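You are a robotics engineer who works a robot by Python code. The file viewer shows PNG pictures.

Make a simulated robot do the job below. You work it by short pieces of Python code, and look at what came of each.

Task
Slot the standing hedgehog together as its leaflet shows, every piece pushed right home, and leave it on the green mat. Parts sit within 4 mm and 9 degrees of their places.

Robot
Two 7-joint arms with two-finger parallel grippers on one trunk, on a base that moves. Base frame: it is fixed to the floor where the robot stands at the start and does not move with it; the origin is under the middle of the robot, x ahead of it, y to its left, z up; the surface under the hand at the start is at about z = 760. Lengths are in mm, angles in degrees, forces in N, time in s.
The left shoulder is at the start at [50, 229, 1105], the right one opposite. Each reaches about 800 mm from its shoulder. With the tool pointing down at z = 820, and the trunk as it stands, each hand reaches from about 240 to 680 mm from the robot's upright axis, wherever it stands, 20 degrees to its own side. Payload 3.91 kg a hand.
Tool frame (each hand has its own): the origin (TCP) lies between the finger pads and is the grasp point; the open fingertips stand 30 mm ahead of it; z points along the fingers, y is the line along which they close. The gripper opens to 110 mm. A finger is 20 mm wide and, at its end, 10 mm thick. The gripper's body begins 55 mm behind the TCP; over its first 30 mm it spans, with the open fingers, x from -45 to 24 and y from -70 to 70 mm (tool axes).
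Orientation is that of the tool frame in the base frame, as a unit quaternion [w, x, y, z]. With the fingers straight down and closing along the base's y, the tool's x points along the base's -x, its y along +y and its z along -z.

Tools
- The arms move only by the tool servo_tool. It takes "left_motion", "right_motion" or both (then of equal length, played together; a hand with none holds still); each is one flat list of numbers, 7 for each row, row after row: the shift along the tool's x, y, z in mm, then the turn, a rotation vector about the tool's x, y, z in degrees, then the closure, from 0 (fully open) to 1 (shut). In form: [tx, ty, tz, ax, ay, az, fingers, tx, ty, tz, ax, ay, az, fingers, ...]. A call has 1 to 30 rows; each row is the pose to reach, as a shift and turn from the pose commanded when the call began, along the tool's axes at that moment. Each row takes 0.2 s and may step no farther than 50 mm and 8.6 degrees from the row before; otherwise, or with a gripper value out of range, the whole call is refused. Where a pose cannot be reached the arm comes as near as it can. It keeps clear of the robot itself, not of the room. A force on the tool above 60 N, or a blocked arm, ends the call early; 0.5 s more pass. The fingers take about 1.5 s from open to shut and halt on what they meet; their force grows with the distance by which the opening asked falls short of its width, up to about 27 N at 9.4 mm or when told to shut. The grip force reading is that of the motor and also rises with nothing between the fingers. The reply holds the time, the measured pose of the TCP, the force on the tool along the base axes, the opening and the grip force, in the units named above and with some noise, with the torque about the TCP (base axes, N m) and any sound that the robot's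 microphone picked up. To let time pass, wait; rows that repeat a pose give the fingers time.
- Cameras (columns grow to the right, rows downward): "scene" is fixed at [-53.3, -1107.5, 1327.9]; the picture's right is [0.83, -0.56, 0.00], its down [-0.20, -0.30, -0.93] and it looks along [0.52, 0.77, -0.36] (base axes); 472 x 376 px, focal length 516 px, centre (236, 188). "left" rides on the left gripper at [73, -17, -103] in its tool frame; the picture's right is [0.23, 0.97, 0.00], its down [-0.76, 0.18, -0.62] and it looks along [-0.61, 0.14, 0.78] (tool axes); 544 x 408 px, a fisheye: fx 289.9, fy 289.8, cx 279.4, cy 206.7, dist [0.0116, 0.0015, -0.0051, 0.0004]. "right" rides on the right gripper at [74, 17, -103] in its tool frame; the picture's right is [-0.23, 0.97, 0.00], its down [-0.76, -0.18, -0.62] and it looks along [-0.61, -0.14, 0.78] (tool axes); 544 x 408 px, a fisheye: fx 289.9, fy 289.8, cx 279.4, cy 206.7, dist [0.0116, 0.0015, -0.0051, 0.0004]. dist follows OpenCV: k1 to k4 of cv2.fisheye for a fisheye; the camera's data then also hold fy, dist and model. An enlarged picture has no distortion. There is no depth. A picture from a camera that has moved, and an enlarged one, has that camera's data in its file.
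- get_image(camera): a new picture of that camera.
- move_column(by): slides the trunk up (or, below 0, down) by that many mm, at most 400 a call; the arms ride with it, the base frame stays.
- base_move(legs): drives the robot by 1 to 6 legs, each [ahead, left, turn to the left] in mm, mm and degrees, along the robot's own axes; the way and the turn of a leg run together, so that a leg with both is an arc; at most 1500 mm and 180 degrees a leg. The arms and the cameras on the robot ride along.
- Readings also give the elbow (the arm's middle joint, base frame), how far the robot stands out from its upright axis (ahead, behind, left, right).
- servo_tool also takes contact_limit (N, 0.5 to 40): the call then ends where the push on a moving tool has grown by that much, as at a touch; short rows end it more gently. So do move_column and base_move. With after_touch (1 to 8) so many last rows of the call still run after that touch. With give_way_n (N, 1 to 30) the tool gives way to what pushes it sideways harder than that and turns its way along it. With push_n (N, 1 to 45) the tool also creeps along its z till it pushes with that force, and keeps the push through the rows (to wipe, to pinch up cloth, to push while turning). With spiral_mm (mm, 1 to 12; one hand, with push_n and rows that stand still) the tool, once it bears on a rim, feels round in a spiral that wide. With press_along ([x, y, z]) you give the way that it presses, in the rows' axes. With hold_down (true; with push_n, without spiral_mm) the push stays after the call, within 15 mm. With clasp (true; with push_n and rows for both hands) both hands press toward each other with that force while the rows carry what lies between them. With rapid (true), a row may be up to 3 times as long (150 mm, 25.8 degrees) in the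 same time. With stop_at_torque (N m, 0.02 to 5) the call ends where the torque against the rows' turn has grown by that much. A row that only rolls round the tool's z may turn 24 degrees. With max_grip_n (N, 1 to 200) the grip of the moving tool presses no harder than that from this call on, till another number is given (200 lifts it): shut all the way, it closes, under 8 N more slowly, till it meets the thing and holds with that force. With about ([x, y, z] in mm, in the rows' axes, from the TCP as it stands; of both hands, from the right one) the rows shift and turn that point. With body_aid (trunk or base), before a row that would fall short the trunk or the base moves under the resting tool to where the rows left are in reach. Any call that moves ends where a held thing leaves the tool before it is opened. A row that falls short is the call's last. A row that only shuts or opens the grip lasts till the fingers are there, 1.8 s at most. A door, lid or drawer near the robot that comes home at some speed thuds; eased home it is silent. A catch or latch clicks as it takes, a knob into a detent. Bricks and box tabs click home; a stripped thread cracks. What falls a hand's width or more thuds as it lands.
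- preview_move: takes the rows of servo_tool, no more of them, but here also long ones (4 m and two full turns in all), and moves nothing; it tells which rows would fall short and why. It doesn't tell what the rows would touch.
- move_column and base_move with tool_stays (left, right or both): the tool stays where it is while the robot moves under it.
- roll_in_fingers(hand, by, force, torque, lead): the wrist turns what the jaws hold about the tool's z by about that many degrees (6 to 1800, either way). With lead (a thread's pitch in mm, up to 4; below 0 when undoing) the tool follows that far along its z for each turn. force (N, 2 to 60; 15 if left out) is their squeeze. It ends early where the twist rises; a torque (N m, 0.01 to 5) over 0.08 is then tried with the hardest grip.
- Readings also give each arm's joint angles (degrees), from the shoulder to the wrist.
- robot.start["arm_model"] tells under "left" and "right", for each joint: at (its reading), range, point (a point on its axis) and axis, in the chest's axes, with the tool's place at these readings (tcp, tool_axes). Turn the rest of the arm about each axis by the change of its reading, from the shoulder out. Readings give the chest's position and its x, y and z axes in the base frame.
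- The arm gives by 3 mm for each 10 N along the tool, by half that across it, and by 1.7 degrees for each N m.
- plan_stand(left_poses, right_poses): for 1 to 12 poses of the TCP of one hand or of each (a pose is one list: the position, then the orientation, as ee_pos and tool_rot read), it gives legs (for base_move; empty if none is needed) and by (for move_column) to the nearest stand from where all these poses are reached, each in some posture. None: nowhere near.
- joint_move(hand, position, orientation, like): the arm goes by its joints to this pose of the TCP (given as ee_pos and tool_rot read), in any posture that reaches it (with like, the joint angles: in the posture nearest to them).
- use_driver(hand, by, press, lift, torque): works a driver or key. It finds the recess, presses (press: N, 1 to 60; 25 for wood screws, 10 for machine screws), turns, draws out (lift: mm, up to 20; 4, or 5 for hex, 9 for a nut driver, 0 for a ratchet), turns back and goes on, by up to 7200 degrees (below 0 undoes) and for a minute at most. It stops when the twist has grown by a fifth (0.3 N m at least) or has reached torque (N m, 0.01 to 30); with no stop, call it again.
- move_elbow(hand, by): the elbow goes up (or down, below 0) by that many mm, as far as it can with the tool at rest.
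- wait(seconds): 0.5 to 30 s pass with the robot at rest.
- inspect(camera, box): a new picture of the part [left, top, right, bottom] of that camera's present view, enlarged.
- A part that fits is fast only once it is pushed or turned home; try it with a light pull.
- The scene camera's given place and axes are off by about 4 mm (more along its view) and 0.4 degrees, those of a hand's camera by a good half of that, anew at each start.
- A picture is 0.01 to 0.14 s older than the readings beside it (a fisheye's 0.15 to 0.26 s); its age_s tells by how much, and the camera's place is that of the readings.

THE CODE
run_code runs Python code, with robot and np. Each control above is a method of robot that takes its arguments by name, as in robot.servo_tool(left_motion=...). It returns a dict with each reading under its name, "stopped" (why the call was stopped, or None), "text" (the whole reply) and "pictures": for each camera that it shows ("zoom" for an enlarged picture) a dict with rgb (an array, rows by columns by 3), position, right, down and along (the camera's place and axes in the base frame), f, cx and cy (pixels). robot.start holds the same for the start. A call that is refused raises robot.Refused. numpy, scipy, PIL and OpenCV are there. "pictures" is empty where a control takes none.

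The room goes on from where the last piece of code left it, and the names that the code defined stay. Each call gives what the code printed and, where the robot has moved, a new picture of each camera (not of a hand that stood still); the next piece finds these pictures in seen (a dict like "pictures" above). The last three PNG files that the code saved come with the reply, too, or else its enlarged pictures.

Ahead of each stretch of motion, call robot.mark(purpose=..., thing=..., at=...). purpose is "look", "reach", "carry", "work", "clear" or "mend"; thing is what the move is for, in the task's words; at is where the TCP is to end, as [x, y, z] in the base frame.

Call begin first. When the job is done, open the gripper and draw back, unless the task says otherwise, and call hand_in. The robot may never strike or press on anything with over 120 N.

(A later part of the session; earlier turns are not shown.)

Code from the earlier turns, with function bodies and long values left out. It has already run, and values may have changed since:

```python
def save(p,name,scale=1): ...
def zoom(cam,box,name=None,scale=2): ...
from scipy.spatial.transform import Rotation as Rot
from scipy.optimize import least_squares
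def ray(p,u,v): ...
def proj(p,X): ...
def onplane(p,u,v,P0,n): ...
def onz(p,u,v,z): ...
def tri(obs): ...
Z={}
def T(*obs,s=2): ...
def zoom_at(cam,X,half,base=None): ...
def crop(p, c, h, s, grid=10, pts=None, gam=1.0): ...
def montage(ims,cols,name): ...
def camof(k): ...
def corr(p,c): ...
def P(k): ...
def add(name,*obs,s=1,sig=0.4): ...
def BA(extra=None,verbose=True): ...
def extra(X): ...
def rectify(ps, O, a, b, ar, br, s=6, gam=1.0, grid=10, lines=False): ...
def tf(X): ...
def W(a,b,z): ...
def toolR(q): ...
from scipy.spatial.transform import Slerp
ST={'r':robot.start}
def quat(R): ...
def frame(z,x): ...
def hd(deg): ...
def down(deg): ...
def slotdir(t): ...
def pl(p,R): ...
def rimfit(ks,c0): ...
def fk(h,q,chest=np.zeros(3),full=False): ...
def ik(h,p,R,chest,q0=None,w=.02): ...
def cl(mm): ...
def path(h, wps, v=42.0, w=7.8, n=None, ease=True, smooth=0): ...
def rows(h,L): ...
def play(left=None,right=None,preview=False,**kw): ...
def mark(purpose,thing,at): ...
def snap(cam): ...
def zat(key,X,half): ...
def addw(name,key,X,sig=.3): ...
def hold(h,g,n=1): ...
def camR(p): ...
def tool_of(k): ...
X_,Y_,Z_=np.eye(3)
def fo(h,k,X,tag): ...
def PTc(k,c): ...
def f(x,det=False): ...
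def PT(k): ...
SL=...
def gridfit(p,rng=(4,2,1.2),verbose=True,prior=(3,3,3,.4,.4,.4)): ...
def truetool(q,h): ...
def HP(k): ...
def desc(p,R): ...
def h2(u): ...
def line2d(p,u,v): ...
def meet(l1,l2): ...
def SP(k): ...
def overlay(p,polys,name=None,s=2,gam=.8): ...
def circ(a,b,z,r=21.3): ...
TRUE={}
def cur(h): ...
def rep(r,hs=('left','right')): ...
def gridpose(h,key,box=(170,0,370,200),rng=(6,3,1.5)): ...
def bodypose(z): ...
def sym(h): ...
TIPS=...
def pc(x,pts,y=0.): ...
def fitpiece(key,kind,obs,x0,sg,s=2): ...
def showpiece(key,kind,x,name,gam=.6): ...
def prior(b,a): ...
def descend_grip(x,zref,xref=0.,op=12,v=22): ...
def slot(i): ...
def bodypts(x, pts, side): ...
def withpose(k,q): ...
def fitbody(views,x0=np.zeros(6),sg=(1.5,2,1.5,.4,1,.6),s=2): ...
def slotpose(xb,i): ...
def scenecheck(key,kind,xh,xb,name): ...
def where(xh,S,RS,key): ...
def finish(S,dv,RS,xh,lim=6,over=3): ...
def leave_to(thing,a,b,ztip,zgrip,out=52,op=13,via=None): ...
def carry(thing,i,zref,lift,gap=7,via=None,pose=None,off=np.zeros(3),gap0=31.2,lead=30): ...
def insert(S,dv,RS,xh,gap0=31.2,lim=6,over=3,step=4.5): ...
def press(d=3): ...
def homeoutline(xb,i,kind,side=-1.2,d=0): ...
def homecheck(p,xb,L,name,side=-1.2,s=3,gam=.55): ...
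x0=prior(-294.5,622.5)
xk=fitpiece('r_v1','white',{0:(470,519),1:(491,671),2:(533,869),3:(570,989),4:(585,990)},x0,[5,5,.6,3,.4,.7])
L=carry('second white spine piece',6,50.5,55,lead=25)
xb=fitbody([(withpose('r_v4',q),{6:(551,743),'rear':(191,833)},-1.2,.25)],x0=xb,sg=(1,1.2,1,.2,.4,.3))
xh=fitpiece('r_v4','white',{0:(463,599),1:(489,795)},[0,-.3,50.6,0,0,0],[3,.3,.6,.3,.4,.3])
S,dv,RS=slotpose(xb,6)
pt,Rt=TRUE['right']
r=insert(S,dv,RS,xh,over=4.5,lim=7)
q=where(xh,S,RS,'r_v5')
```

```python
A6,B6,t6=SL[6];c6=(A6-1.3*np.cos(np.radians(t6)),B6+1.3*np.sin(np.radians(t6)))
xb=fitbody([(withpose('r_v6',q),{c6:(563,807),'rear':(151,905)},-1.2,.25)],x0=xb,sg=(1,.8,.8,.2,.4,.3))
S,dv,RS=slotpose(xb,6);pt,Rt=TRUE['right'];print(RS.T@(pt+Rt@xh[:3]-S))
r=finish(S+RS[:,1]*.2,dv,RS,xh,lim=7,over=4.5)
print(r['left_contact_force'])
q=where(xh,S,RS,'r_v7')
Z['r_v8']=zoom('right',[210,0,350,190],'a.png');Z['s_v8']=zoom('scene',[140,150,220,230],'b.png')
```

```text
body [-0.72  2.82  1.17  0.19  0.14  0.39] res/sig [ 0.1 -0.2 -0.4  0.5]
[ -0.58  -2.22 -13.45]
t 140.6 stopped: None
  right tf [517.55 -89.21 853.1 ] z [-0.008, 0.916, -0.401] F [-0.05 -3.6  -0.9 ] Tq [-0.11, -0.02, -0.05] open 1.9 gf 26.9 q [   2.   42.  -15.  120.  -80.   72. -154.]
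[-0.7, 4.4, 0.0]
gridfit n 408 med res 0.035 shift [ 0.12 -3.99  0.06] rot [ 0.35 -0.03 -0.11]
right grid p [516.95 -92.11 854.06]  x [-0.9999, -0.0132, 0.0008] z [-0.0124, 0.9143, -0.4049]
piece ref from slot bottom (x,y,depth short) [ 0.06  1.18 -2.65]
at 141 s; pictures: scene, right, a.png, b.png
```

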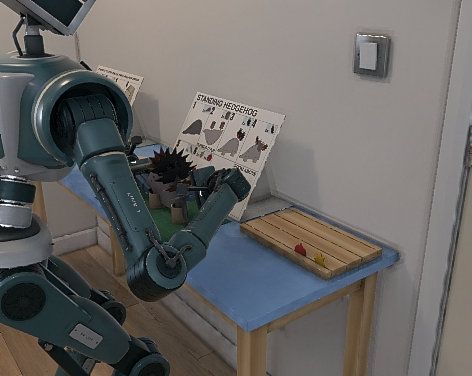

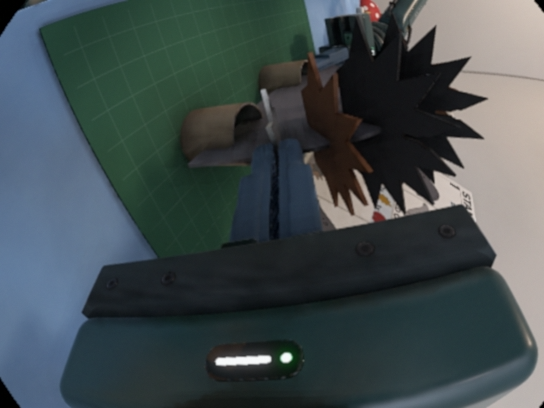

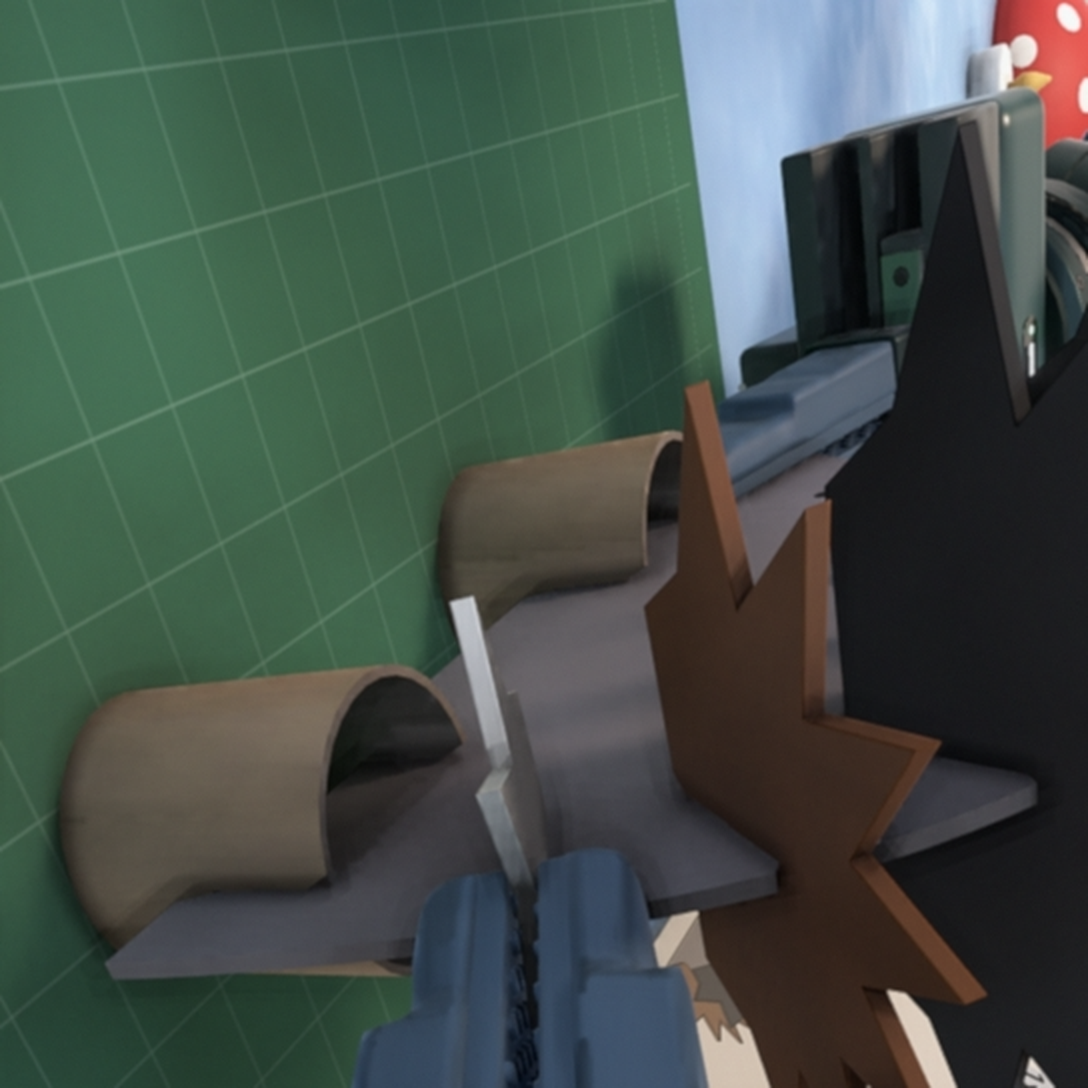

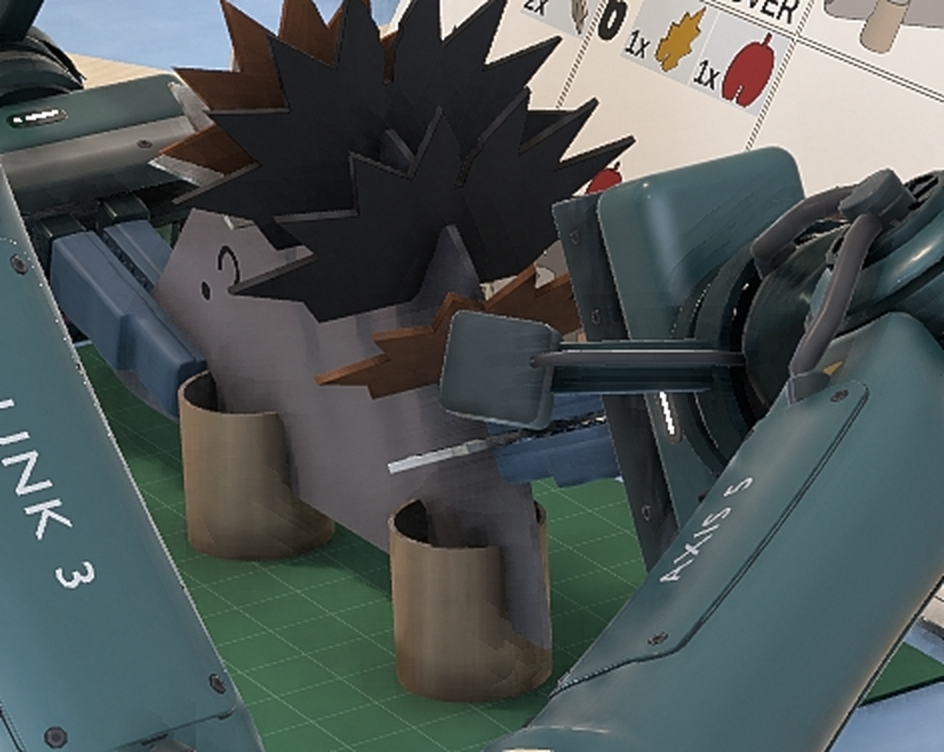

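```python
p,R=cur('right')
play(right=[(p-R[:,2]*1.8-R[:,1]*.6,R,1.)])
L=leave_to('apple',623,-388,801,809,out=40)
Z['r_w1']=zoom('right',[200,0,360,190],'a.png')
Z['s_d5']=zoom('scene',[130,140,220,230]);xb=np.array([-.15,1.4,.5,.2,.05,.47])
homecheck(SP('s_d5'),xb,[(3,'black'),(4,'black'),(2,'brown'),(5,'brown'),(1,'white'),(6,'white')],'b.png');
```

```text
t 141.3 stopped: None
  right tf [518.39 -90.45 854.7 ] z [-0.01, 0.916, -0.401] F [ 1.5  -2.47  0.7 ] Tq [-0.07, 0.02, -0.06] open 1.9 gf 26.9 q [   2.   42.  -15.  120.  -79.   72. -154.]
t 141.9 stopped: None
  right tf [517.77 -91.13 853.9 ] z [-0.014, 0.916, -0.4] F [ 0.94 -3.64 -2.3 ] Tq [-0.06, -0.02, 0.01] open 12.8 gf 0.1 q [   2.   42.  -14.  120.  -79.   72. -154.]
t 146.0 stopped: None
  right tf [ 621.47 -386.75  846.1 ] z [0.0, 0.0, -1.0] F [-0.71 -0.27 -0.8 ] Tq [0.0, 0.01, -0.02] open 21.8 gf 0.1 q [  38.   62.  -32.   96. -111.  101.  -72.]
at 146 s; pictures: scene, right, a.png, b.png
```

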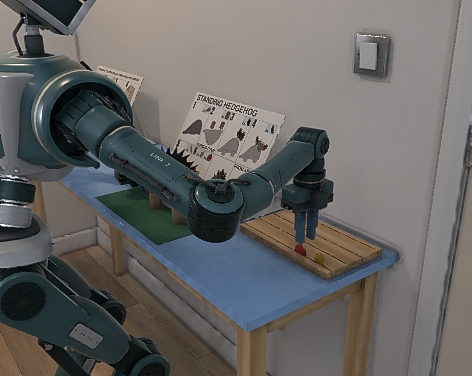

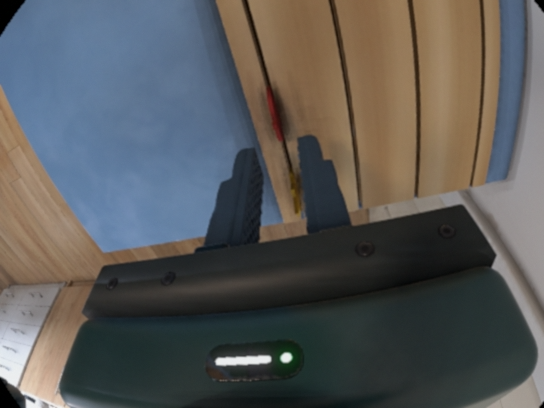

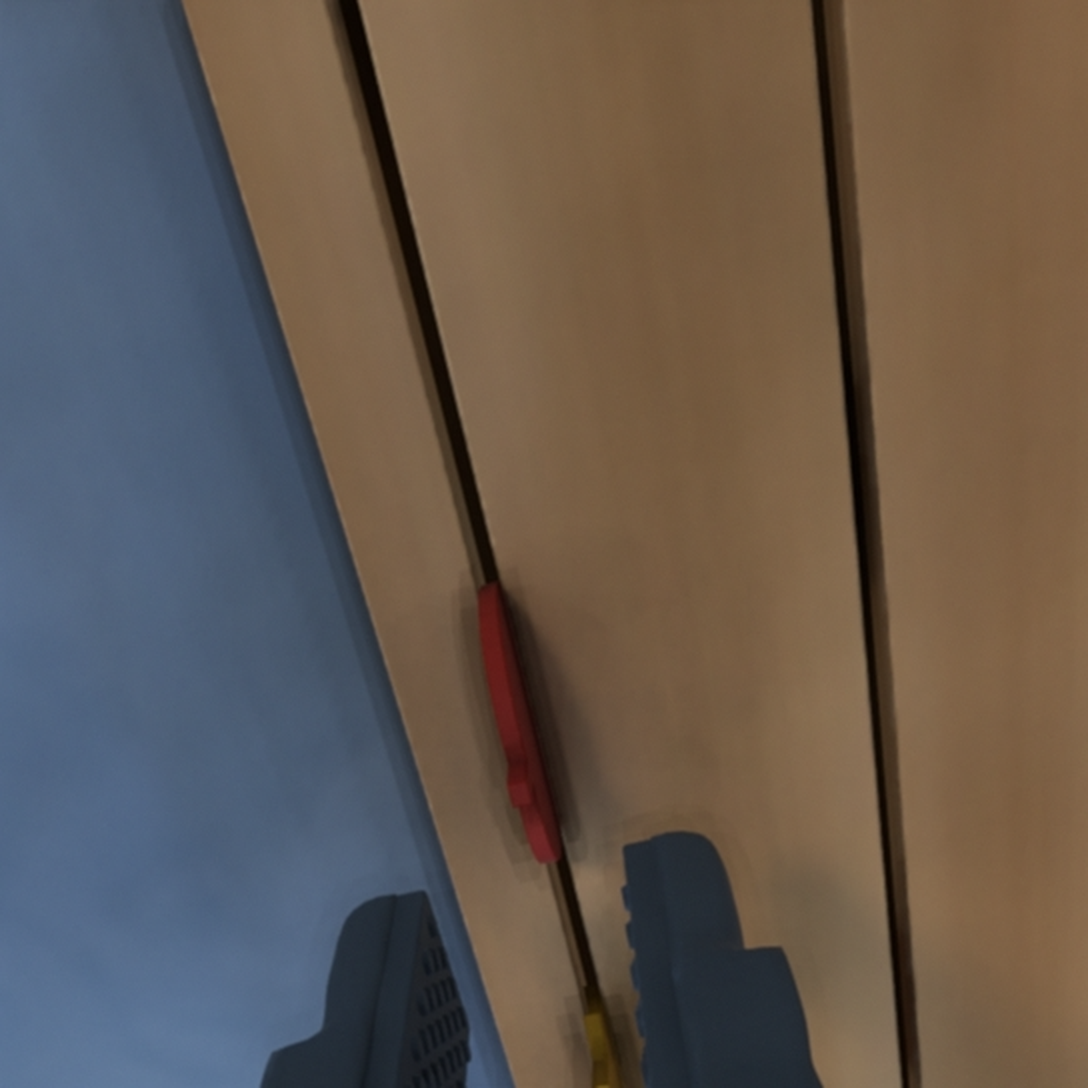

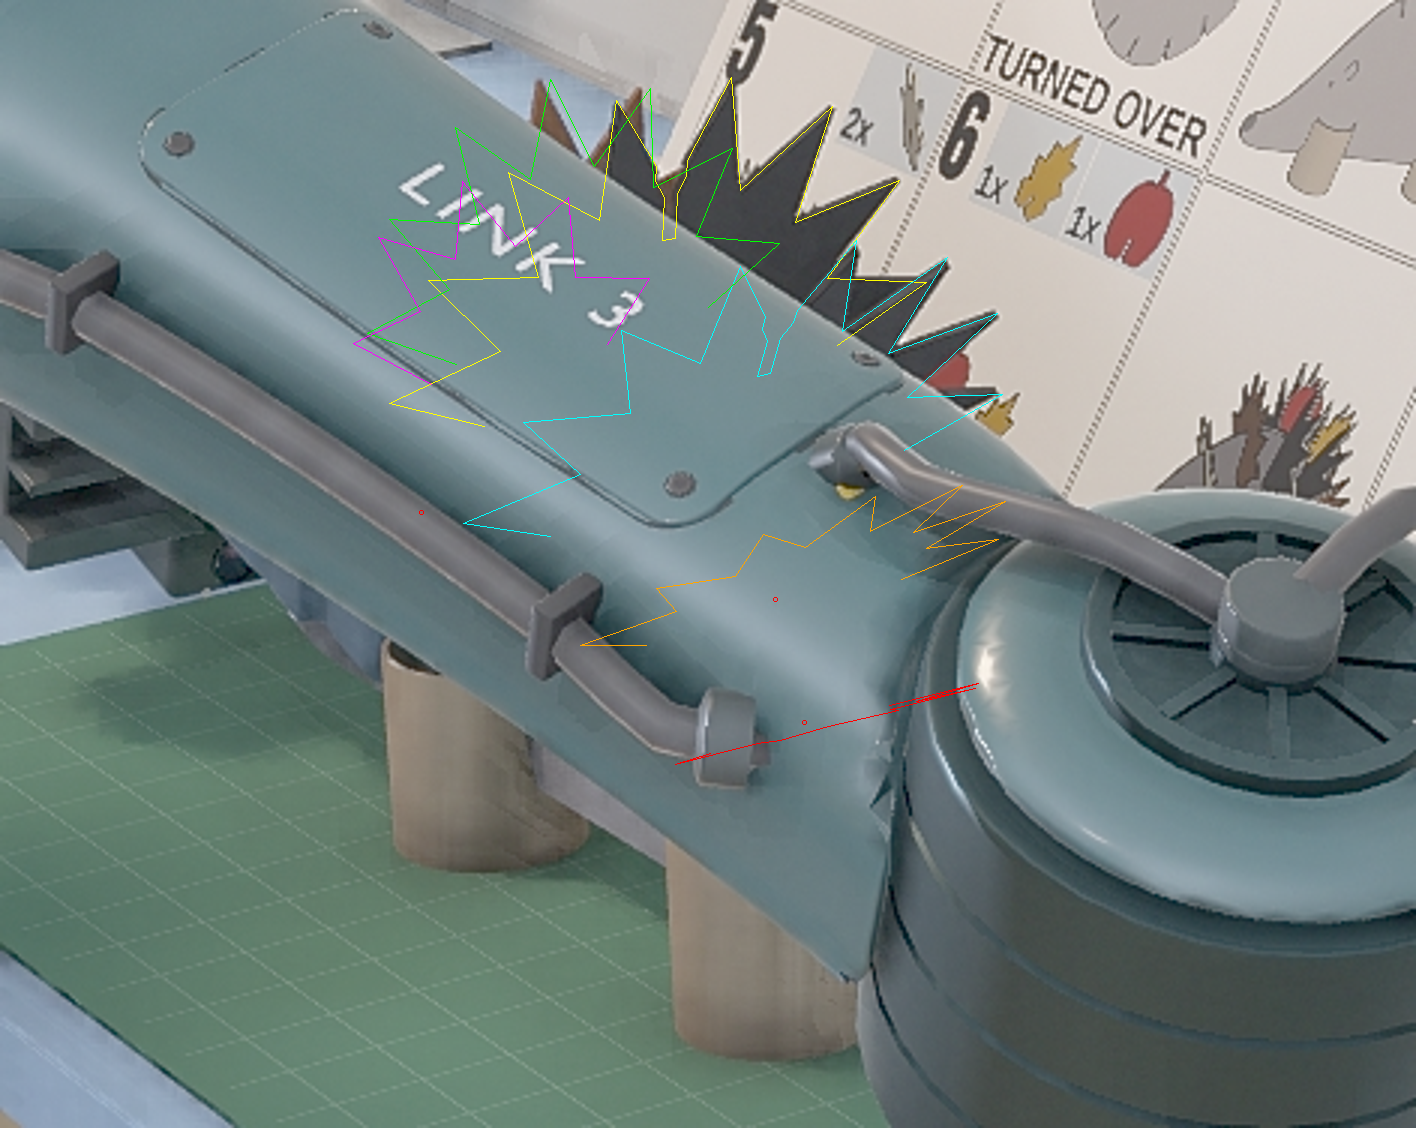

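```python
x0=prior(-374,623);x0[2]+=1;print(x0)
xk=fitpiece('r_w1','apple',{(1.5,801.5):(518,783),(-1.5,801.5):(521,804),(17.7,780.5):(488,587)},x0,[5,5,.5,2,.3,.7])
showpiece('r_w1','apple',xk,'a.png')
descend_grip(xk,30.5,xref=14)
Z['r_w2']=zoom('right',[235,85,315,175],'b.png')
```

```text
[12.75  1.42 67.7   0.    0.   -0.52]
piece in tool [12.2   0.48 67.27 -1.14  0.29 -0.31] res [-0.22 -0.36  0.15 -0.1   0.07  0.42]
t 148.0 stopped: None
  right tf [ 622.47 -389.1   809.3 ] z [0.004, -0.004, -1.0] F [-1.11 -0.15  0.3 ] Tq [0.0, 0.03, 0.03] open 1.3 gf 27.1 q [  34.   61.  -34.   94. -114.   95.  -72.]
at 148 s; pictures: scene, right, a.png, b.png
```

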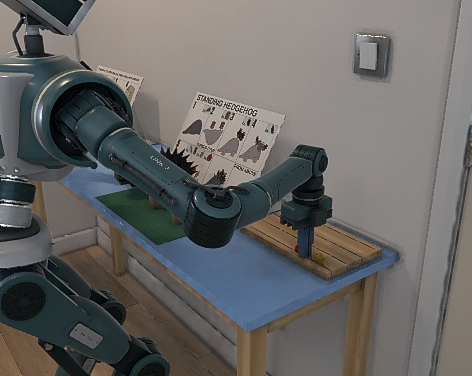

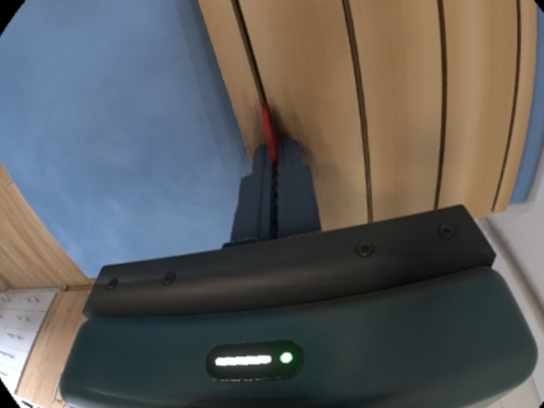

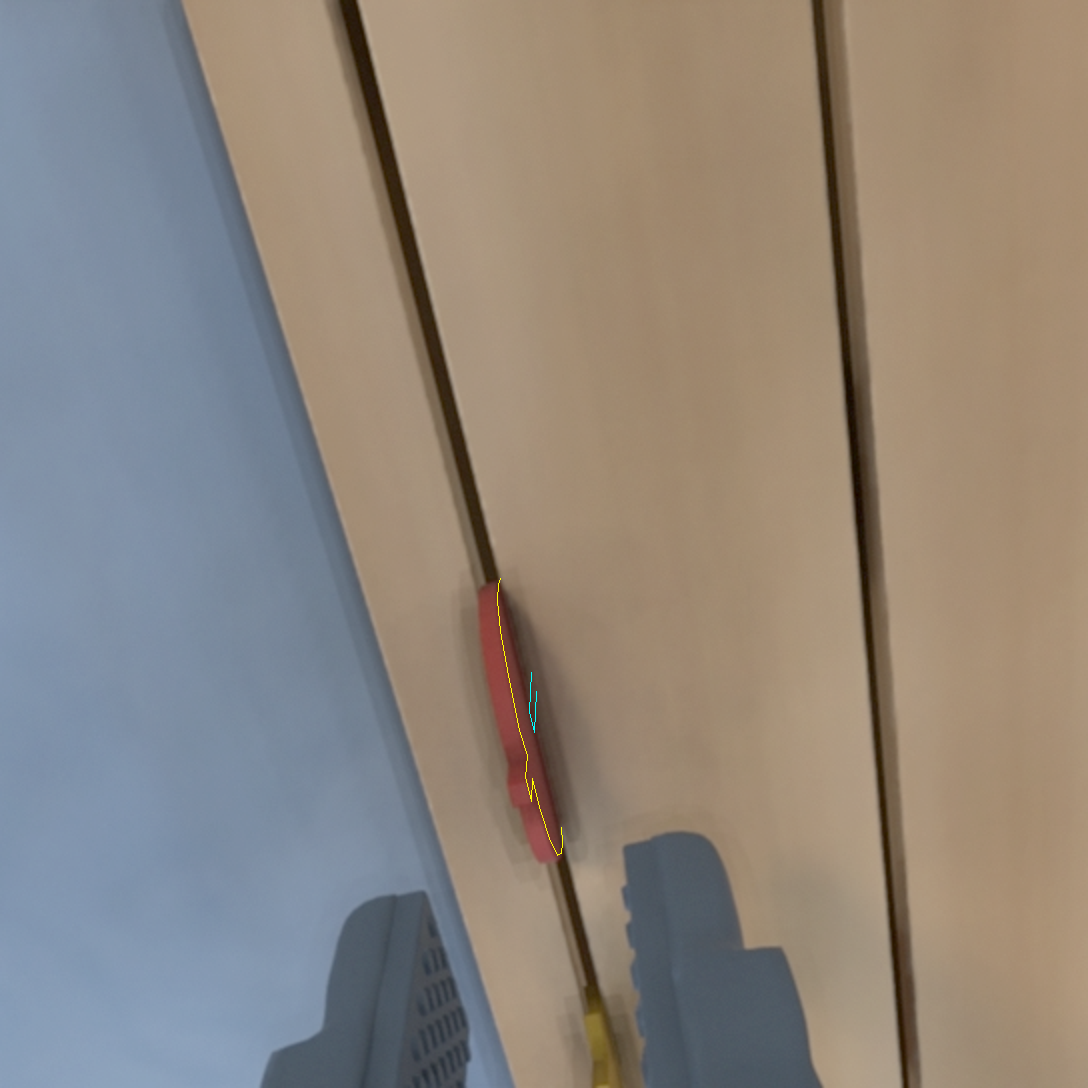

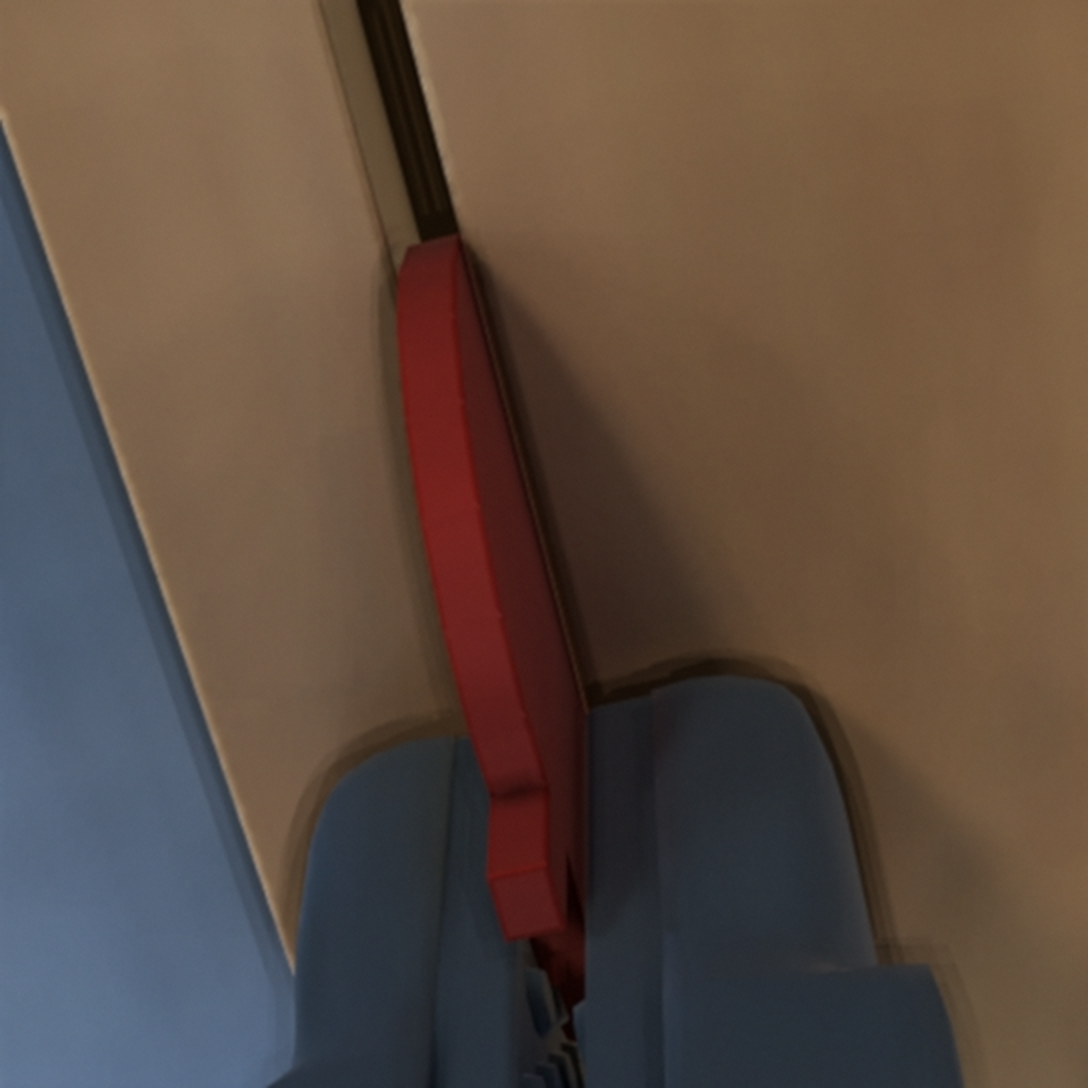

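```python
def topslot(xb,i):
    S,dv,RS=slotpose(xb,i);return S+dv*28.9,dv,frame(-dv,RS[:,1])
def carry_top(thing,i,xh,along=43.5):
    S,dv,RA=topslot(xb,i);p,R=cur('right');t=S+dv*along-RA@xh[:3];t1=t+dv*26
    mark('carry',thing,S+dv*6-RA@xh[:3]);sl=Slerp([0,1],Rot.from_matrix([R,RA]))
    mid=p*.35+t1*.65;mid[2]=t1[2]-25
    wp=[(p+[0,0,30],R,1.),(mid,sl(.65).as_matrix(),1.),(t1,RA,1.)]
    L=[(p+[0,0,10],R,1.)]+path('right',wp,smooth=1,ease=False)+[(t+dv*11,RA,1.),(t+dv*3,RA,1.),(t,RA,1.)]
    r=robot.preview_move(right_motion=rows('right',L[:30]))
    if 'every row' not in r['text']: print(r['text']);return L
    play(right=L)
xh=fitpiece('r_w2','apple',{(1.5,801.5):(519,874),(-1.5,801.5):(535,934),(17.7,779.5):(433,241)},[14,-.3,30.8,0,0,0],[3,.5,.6,.5,.3,.6])
L=carry_top('apple',3,xh)
if L is None:
    q=gridpose('right','r_w3',box=(130,0,420,230))
    Z['r_w4']=zoom('right',[205,20,355,190],'a.png')
    Z['s_w4']=zoom('scene',[140,120,220,200],'b.png')
```

```text
piece in tool [13.34 -0.05 29.06 -0.3   0.54  0.47] res [-0.07 -0.59  0.   -0.38  0.03  0.85]
t 151.3 stopped: None
  right tf [517.15 -26.34 996.7 ] z [-0.008, 0.157, -0.988] F [-0.39  0.22 -0.3 ] Tq [-0.01, 0.01, 0.01] open 1.3 gf 27.1 q [ 89.  31. -71. 124. -80.  97.   1.]
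gridfit n 317 med res 0.004 shift [-1.05 -0.16  2.82] rot [-0.02  0.12 -0.28]
right grid p [ 516.25  -25.37 1000.64]  x [-0.0173, 0.9878, 0.1547] z [-0.0098, 0.1546, -0.9879]
at 151 s; pictures: scene, right, a.png, b.png
```

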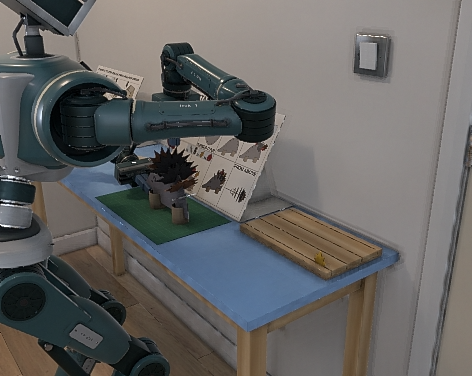

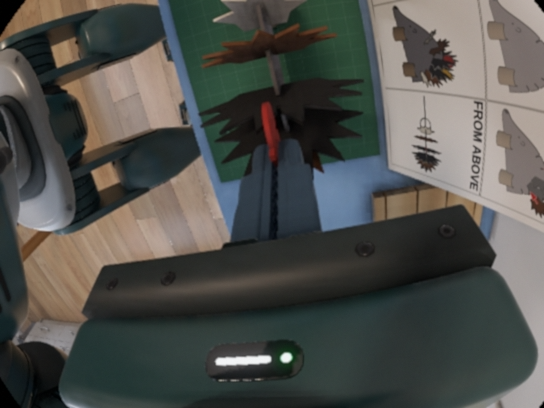

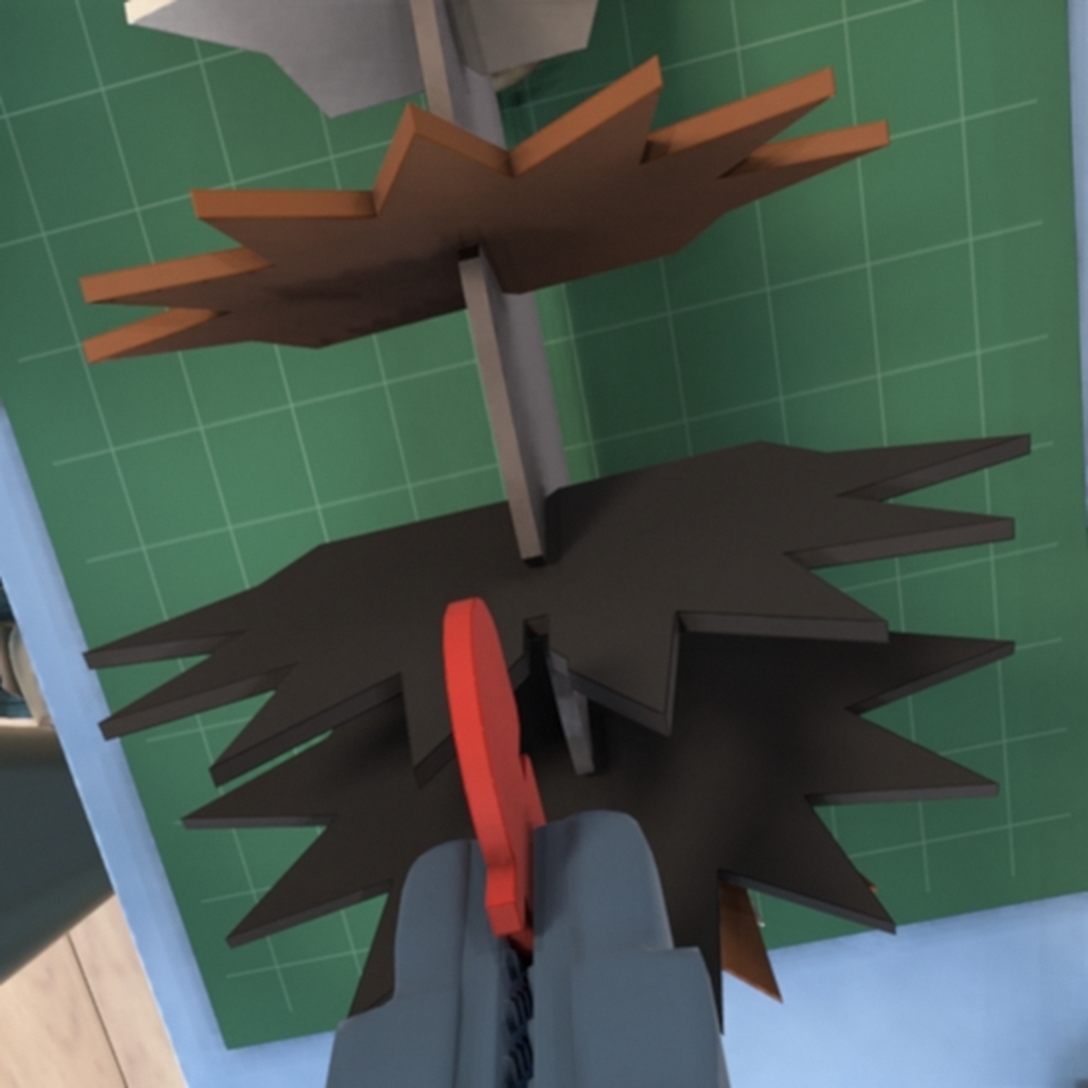

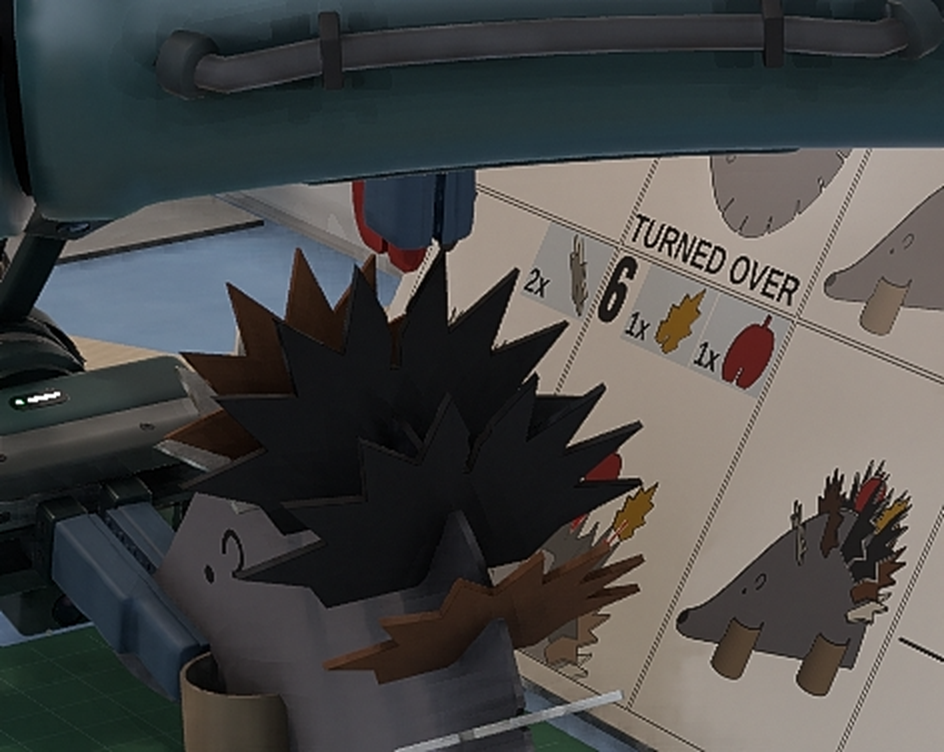

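```python
def fitblack(key,i,obs,side=1.2,s=2):
    # black piece i in the tool frame; x = change from its nominal place, in its own axes
    p=PT(key);pt,Rt=TRUE['right'];S,dv,RS=slotpose(xb,i);M=[TIPS['black'][k] if isinstance(k,int) else k for k in obs];uv=(np.array(list(obs.values()),float)+.5)/s-.5
    def f(x):
        X=(pc(x,M,side)@RS.T+S-pt)@Rt
        return np.r_[((proj(p,X)-uv)*(((X-p['position'])@p['along'])/p['f'])[:,None]).ravel()/.2,x/np.array([2,2,2,1.5,1.5,1.5])]
    r=least_squares(f,np.zeros(6),loss='soft_l1');x=r.x;print('black',x,'res',np.round(r.fun[:-6]*.2,1))
    Rb=RS@Rot.from_rotvec(np.radians(x[3:])).as_matrix();T=pc(x,[(0,808.3)])[0]@RS.T+S
    return T,-Rb[:,2],frame(Rb[:,2],Rb[:,1])
T_,dv,RA=fitblack('r_w4',3,{0:(85,655),1:(100,724),2:(210,771),3:(416,770),4:(667,715),5:(886,622),6:(1012,519),7:(1028,436),(1.5,808.3):(526,619),(-1.5,808.3):(546,615)})
pt,Rt=TRUE['right'];print('top slot bottom in tool',Rt.T@(T_-pt),np.degrees(Rot.from_matrix(Rt.T@RA).as_rotvec()))
Z['r_w5']=zoom('right',[235,85,315,175])
montage([rectify(SP('s_w4'),pt-Rt[:,1]*1.5,-Rt[:,0],-Rt[:,2],(-40,15),(-60,0),s=12,gam=.6,grid=5),rectify(PT('r_w5'),Y_*1.0,-X_,-Z_,(-40,15),(-60,0),s=12,gam=.7,grid=5)],2,'a.png')
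Z['s_w5']=zoom('scene',[150,150,230,214]);homecheck(SP('s_w5'),xb,[(3,'black'),(4,'black'),(2,'brown'),(5,'brown'),(1,'white'),(6,'white')],'b.png');save(Z['r_w5'],'c.png',2)
```

```text
black [-0.11  1.59  0.24 -2.98  0.04  0.16] res [-0.2  0.   0.2 -0.   0.1 -0.2 -0.2 -0.  -0.   0.1  0.1 -0.1 -0.2  0.   0.1 -0.1 -0.2  0.2  0.4  0.1]
top slot bottom in tool [11.32  2.52 80.03] [-0.41  2.88  0.68]
at 151 s; pictures: a.png, b.png, c.png
```

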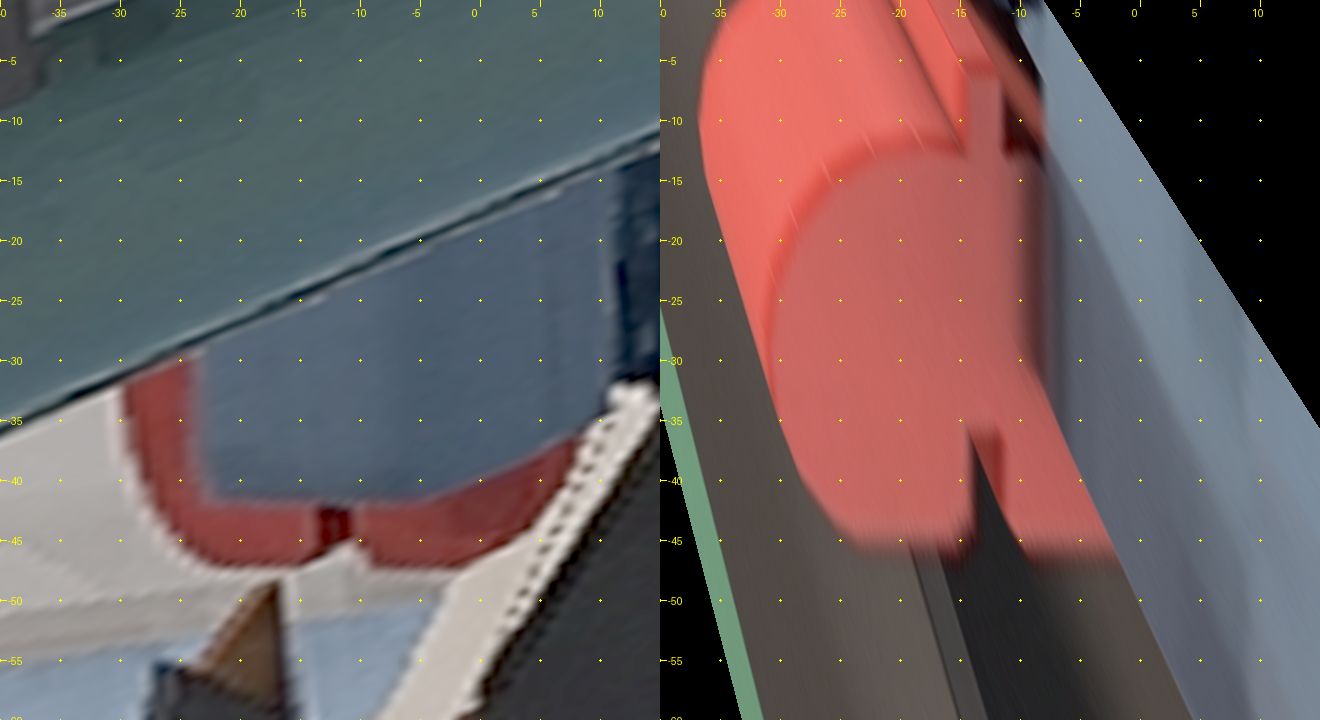

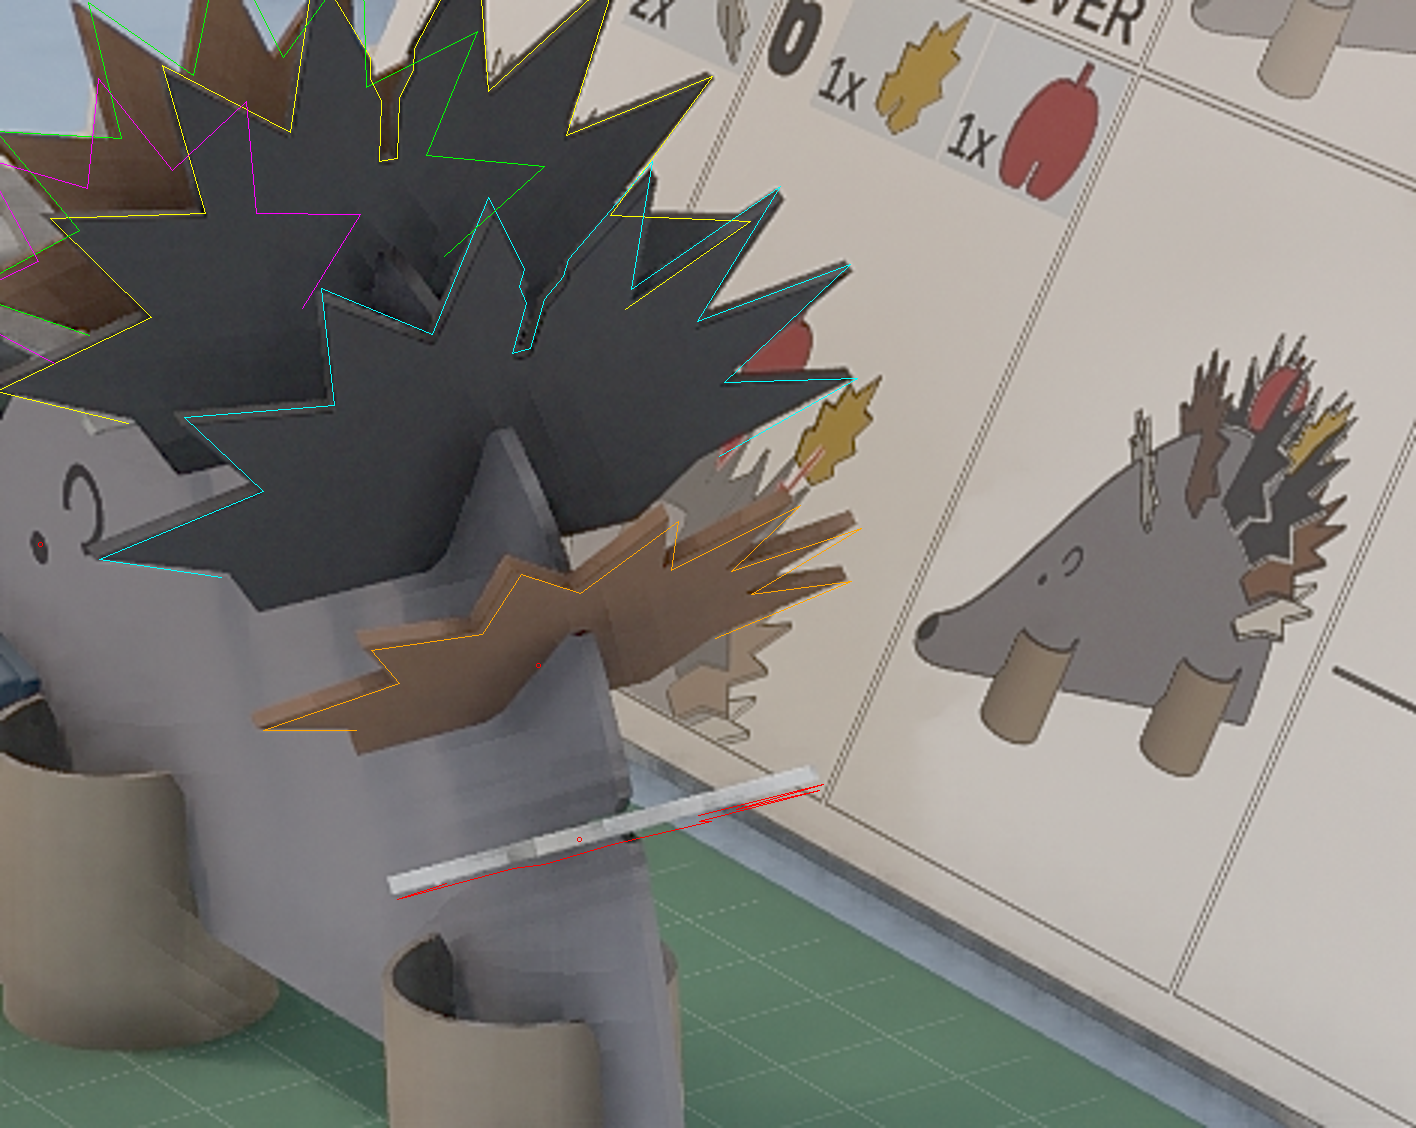

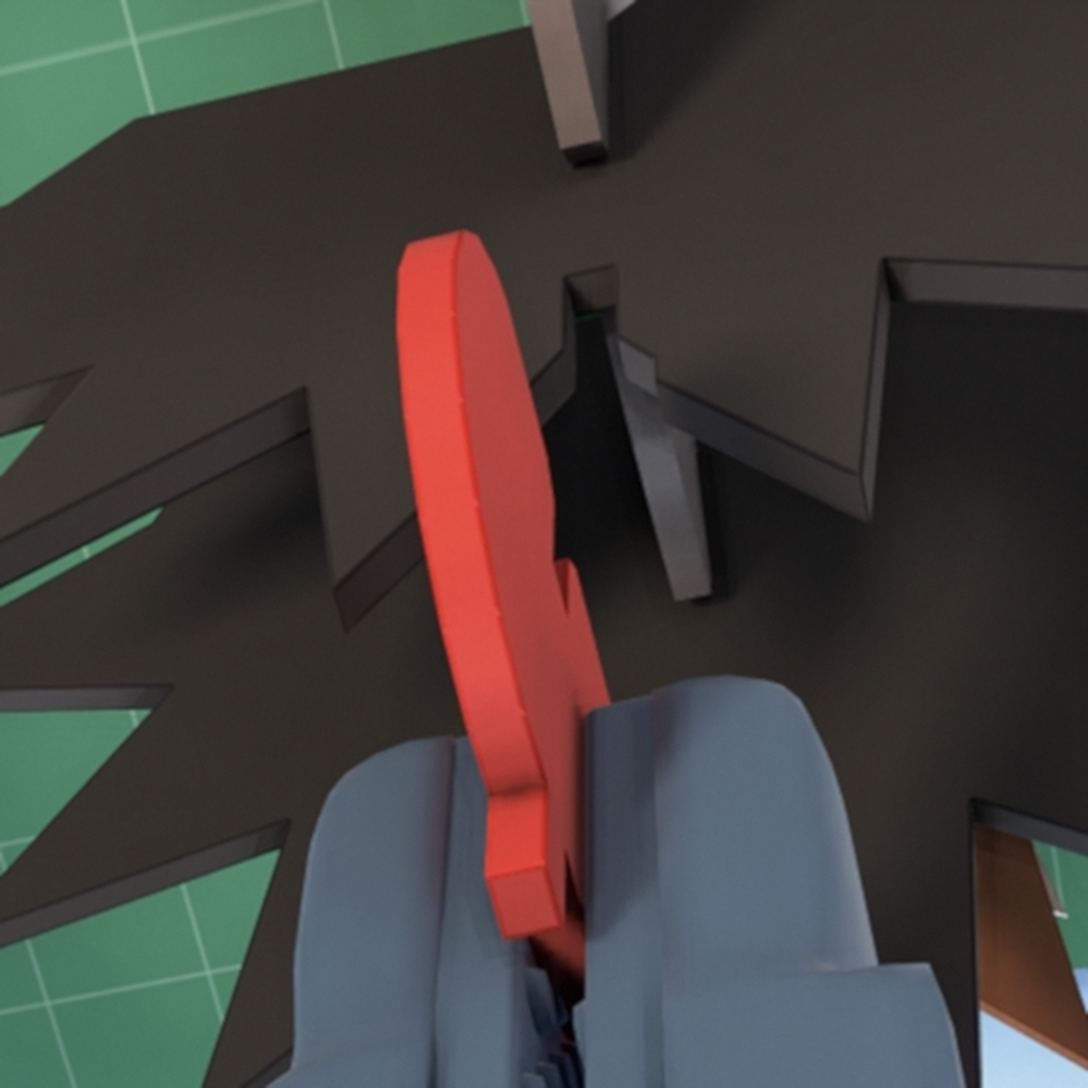

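```python
xa=np.array([12.4,-.2,36.6,0,0,0])
pt,Rt=TRUE['right'];Rn=Rt@Rot.from_rotvec(np.radians([0,2.3,.3])).as_matrix();dv=-Rn[:,2]
mark('work','apple',T_-Rn@xa[:3])
play(right=[(T_+dv*d-Rn@xa[:3],Rn,1.) for d in (40,34,28,25)],contact_limit=3)
q=gridpose('right','r_w6',box=(130,0,420,230))
Z['r_w7']=zoom('right',[190,20,370,200],'a.png');Z['r_w8']=zoom('right',[240,85,310,165],'b.png')
```

```text
t 152.7 stopped: None
  right tf [519.11 -27.33 977.8 ] z [0.0, 0.197, -0.98] F [-0.18  0.51  1.  ] Tq [0.04, 0.02, 0.01] open 1.3 gf 27.1 q [ 85.  33. -72. 126. -84.  93.  -0.]
gridfit n 293 med res 0.002 shift [ 0.02 -1.09  2.23] rot [ 0.02  0.08 -0.31]
right grid p [519.86 -27.04 978.93]  x [-0.0131, 0.9804, 0.1966] z [-0.0051, 0.1966, -0.9805]
at 153 s; pictures: scene, right, a.png, b.png
```

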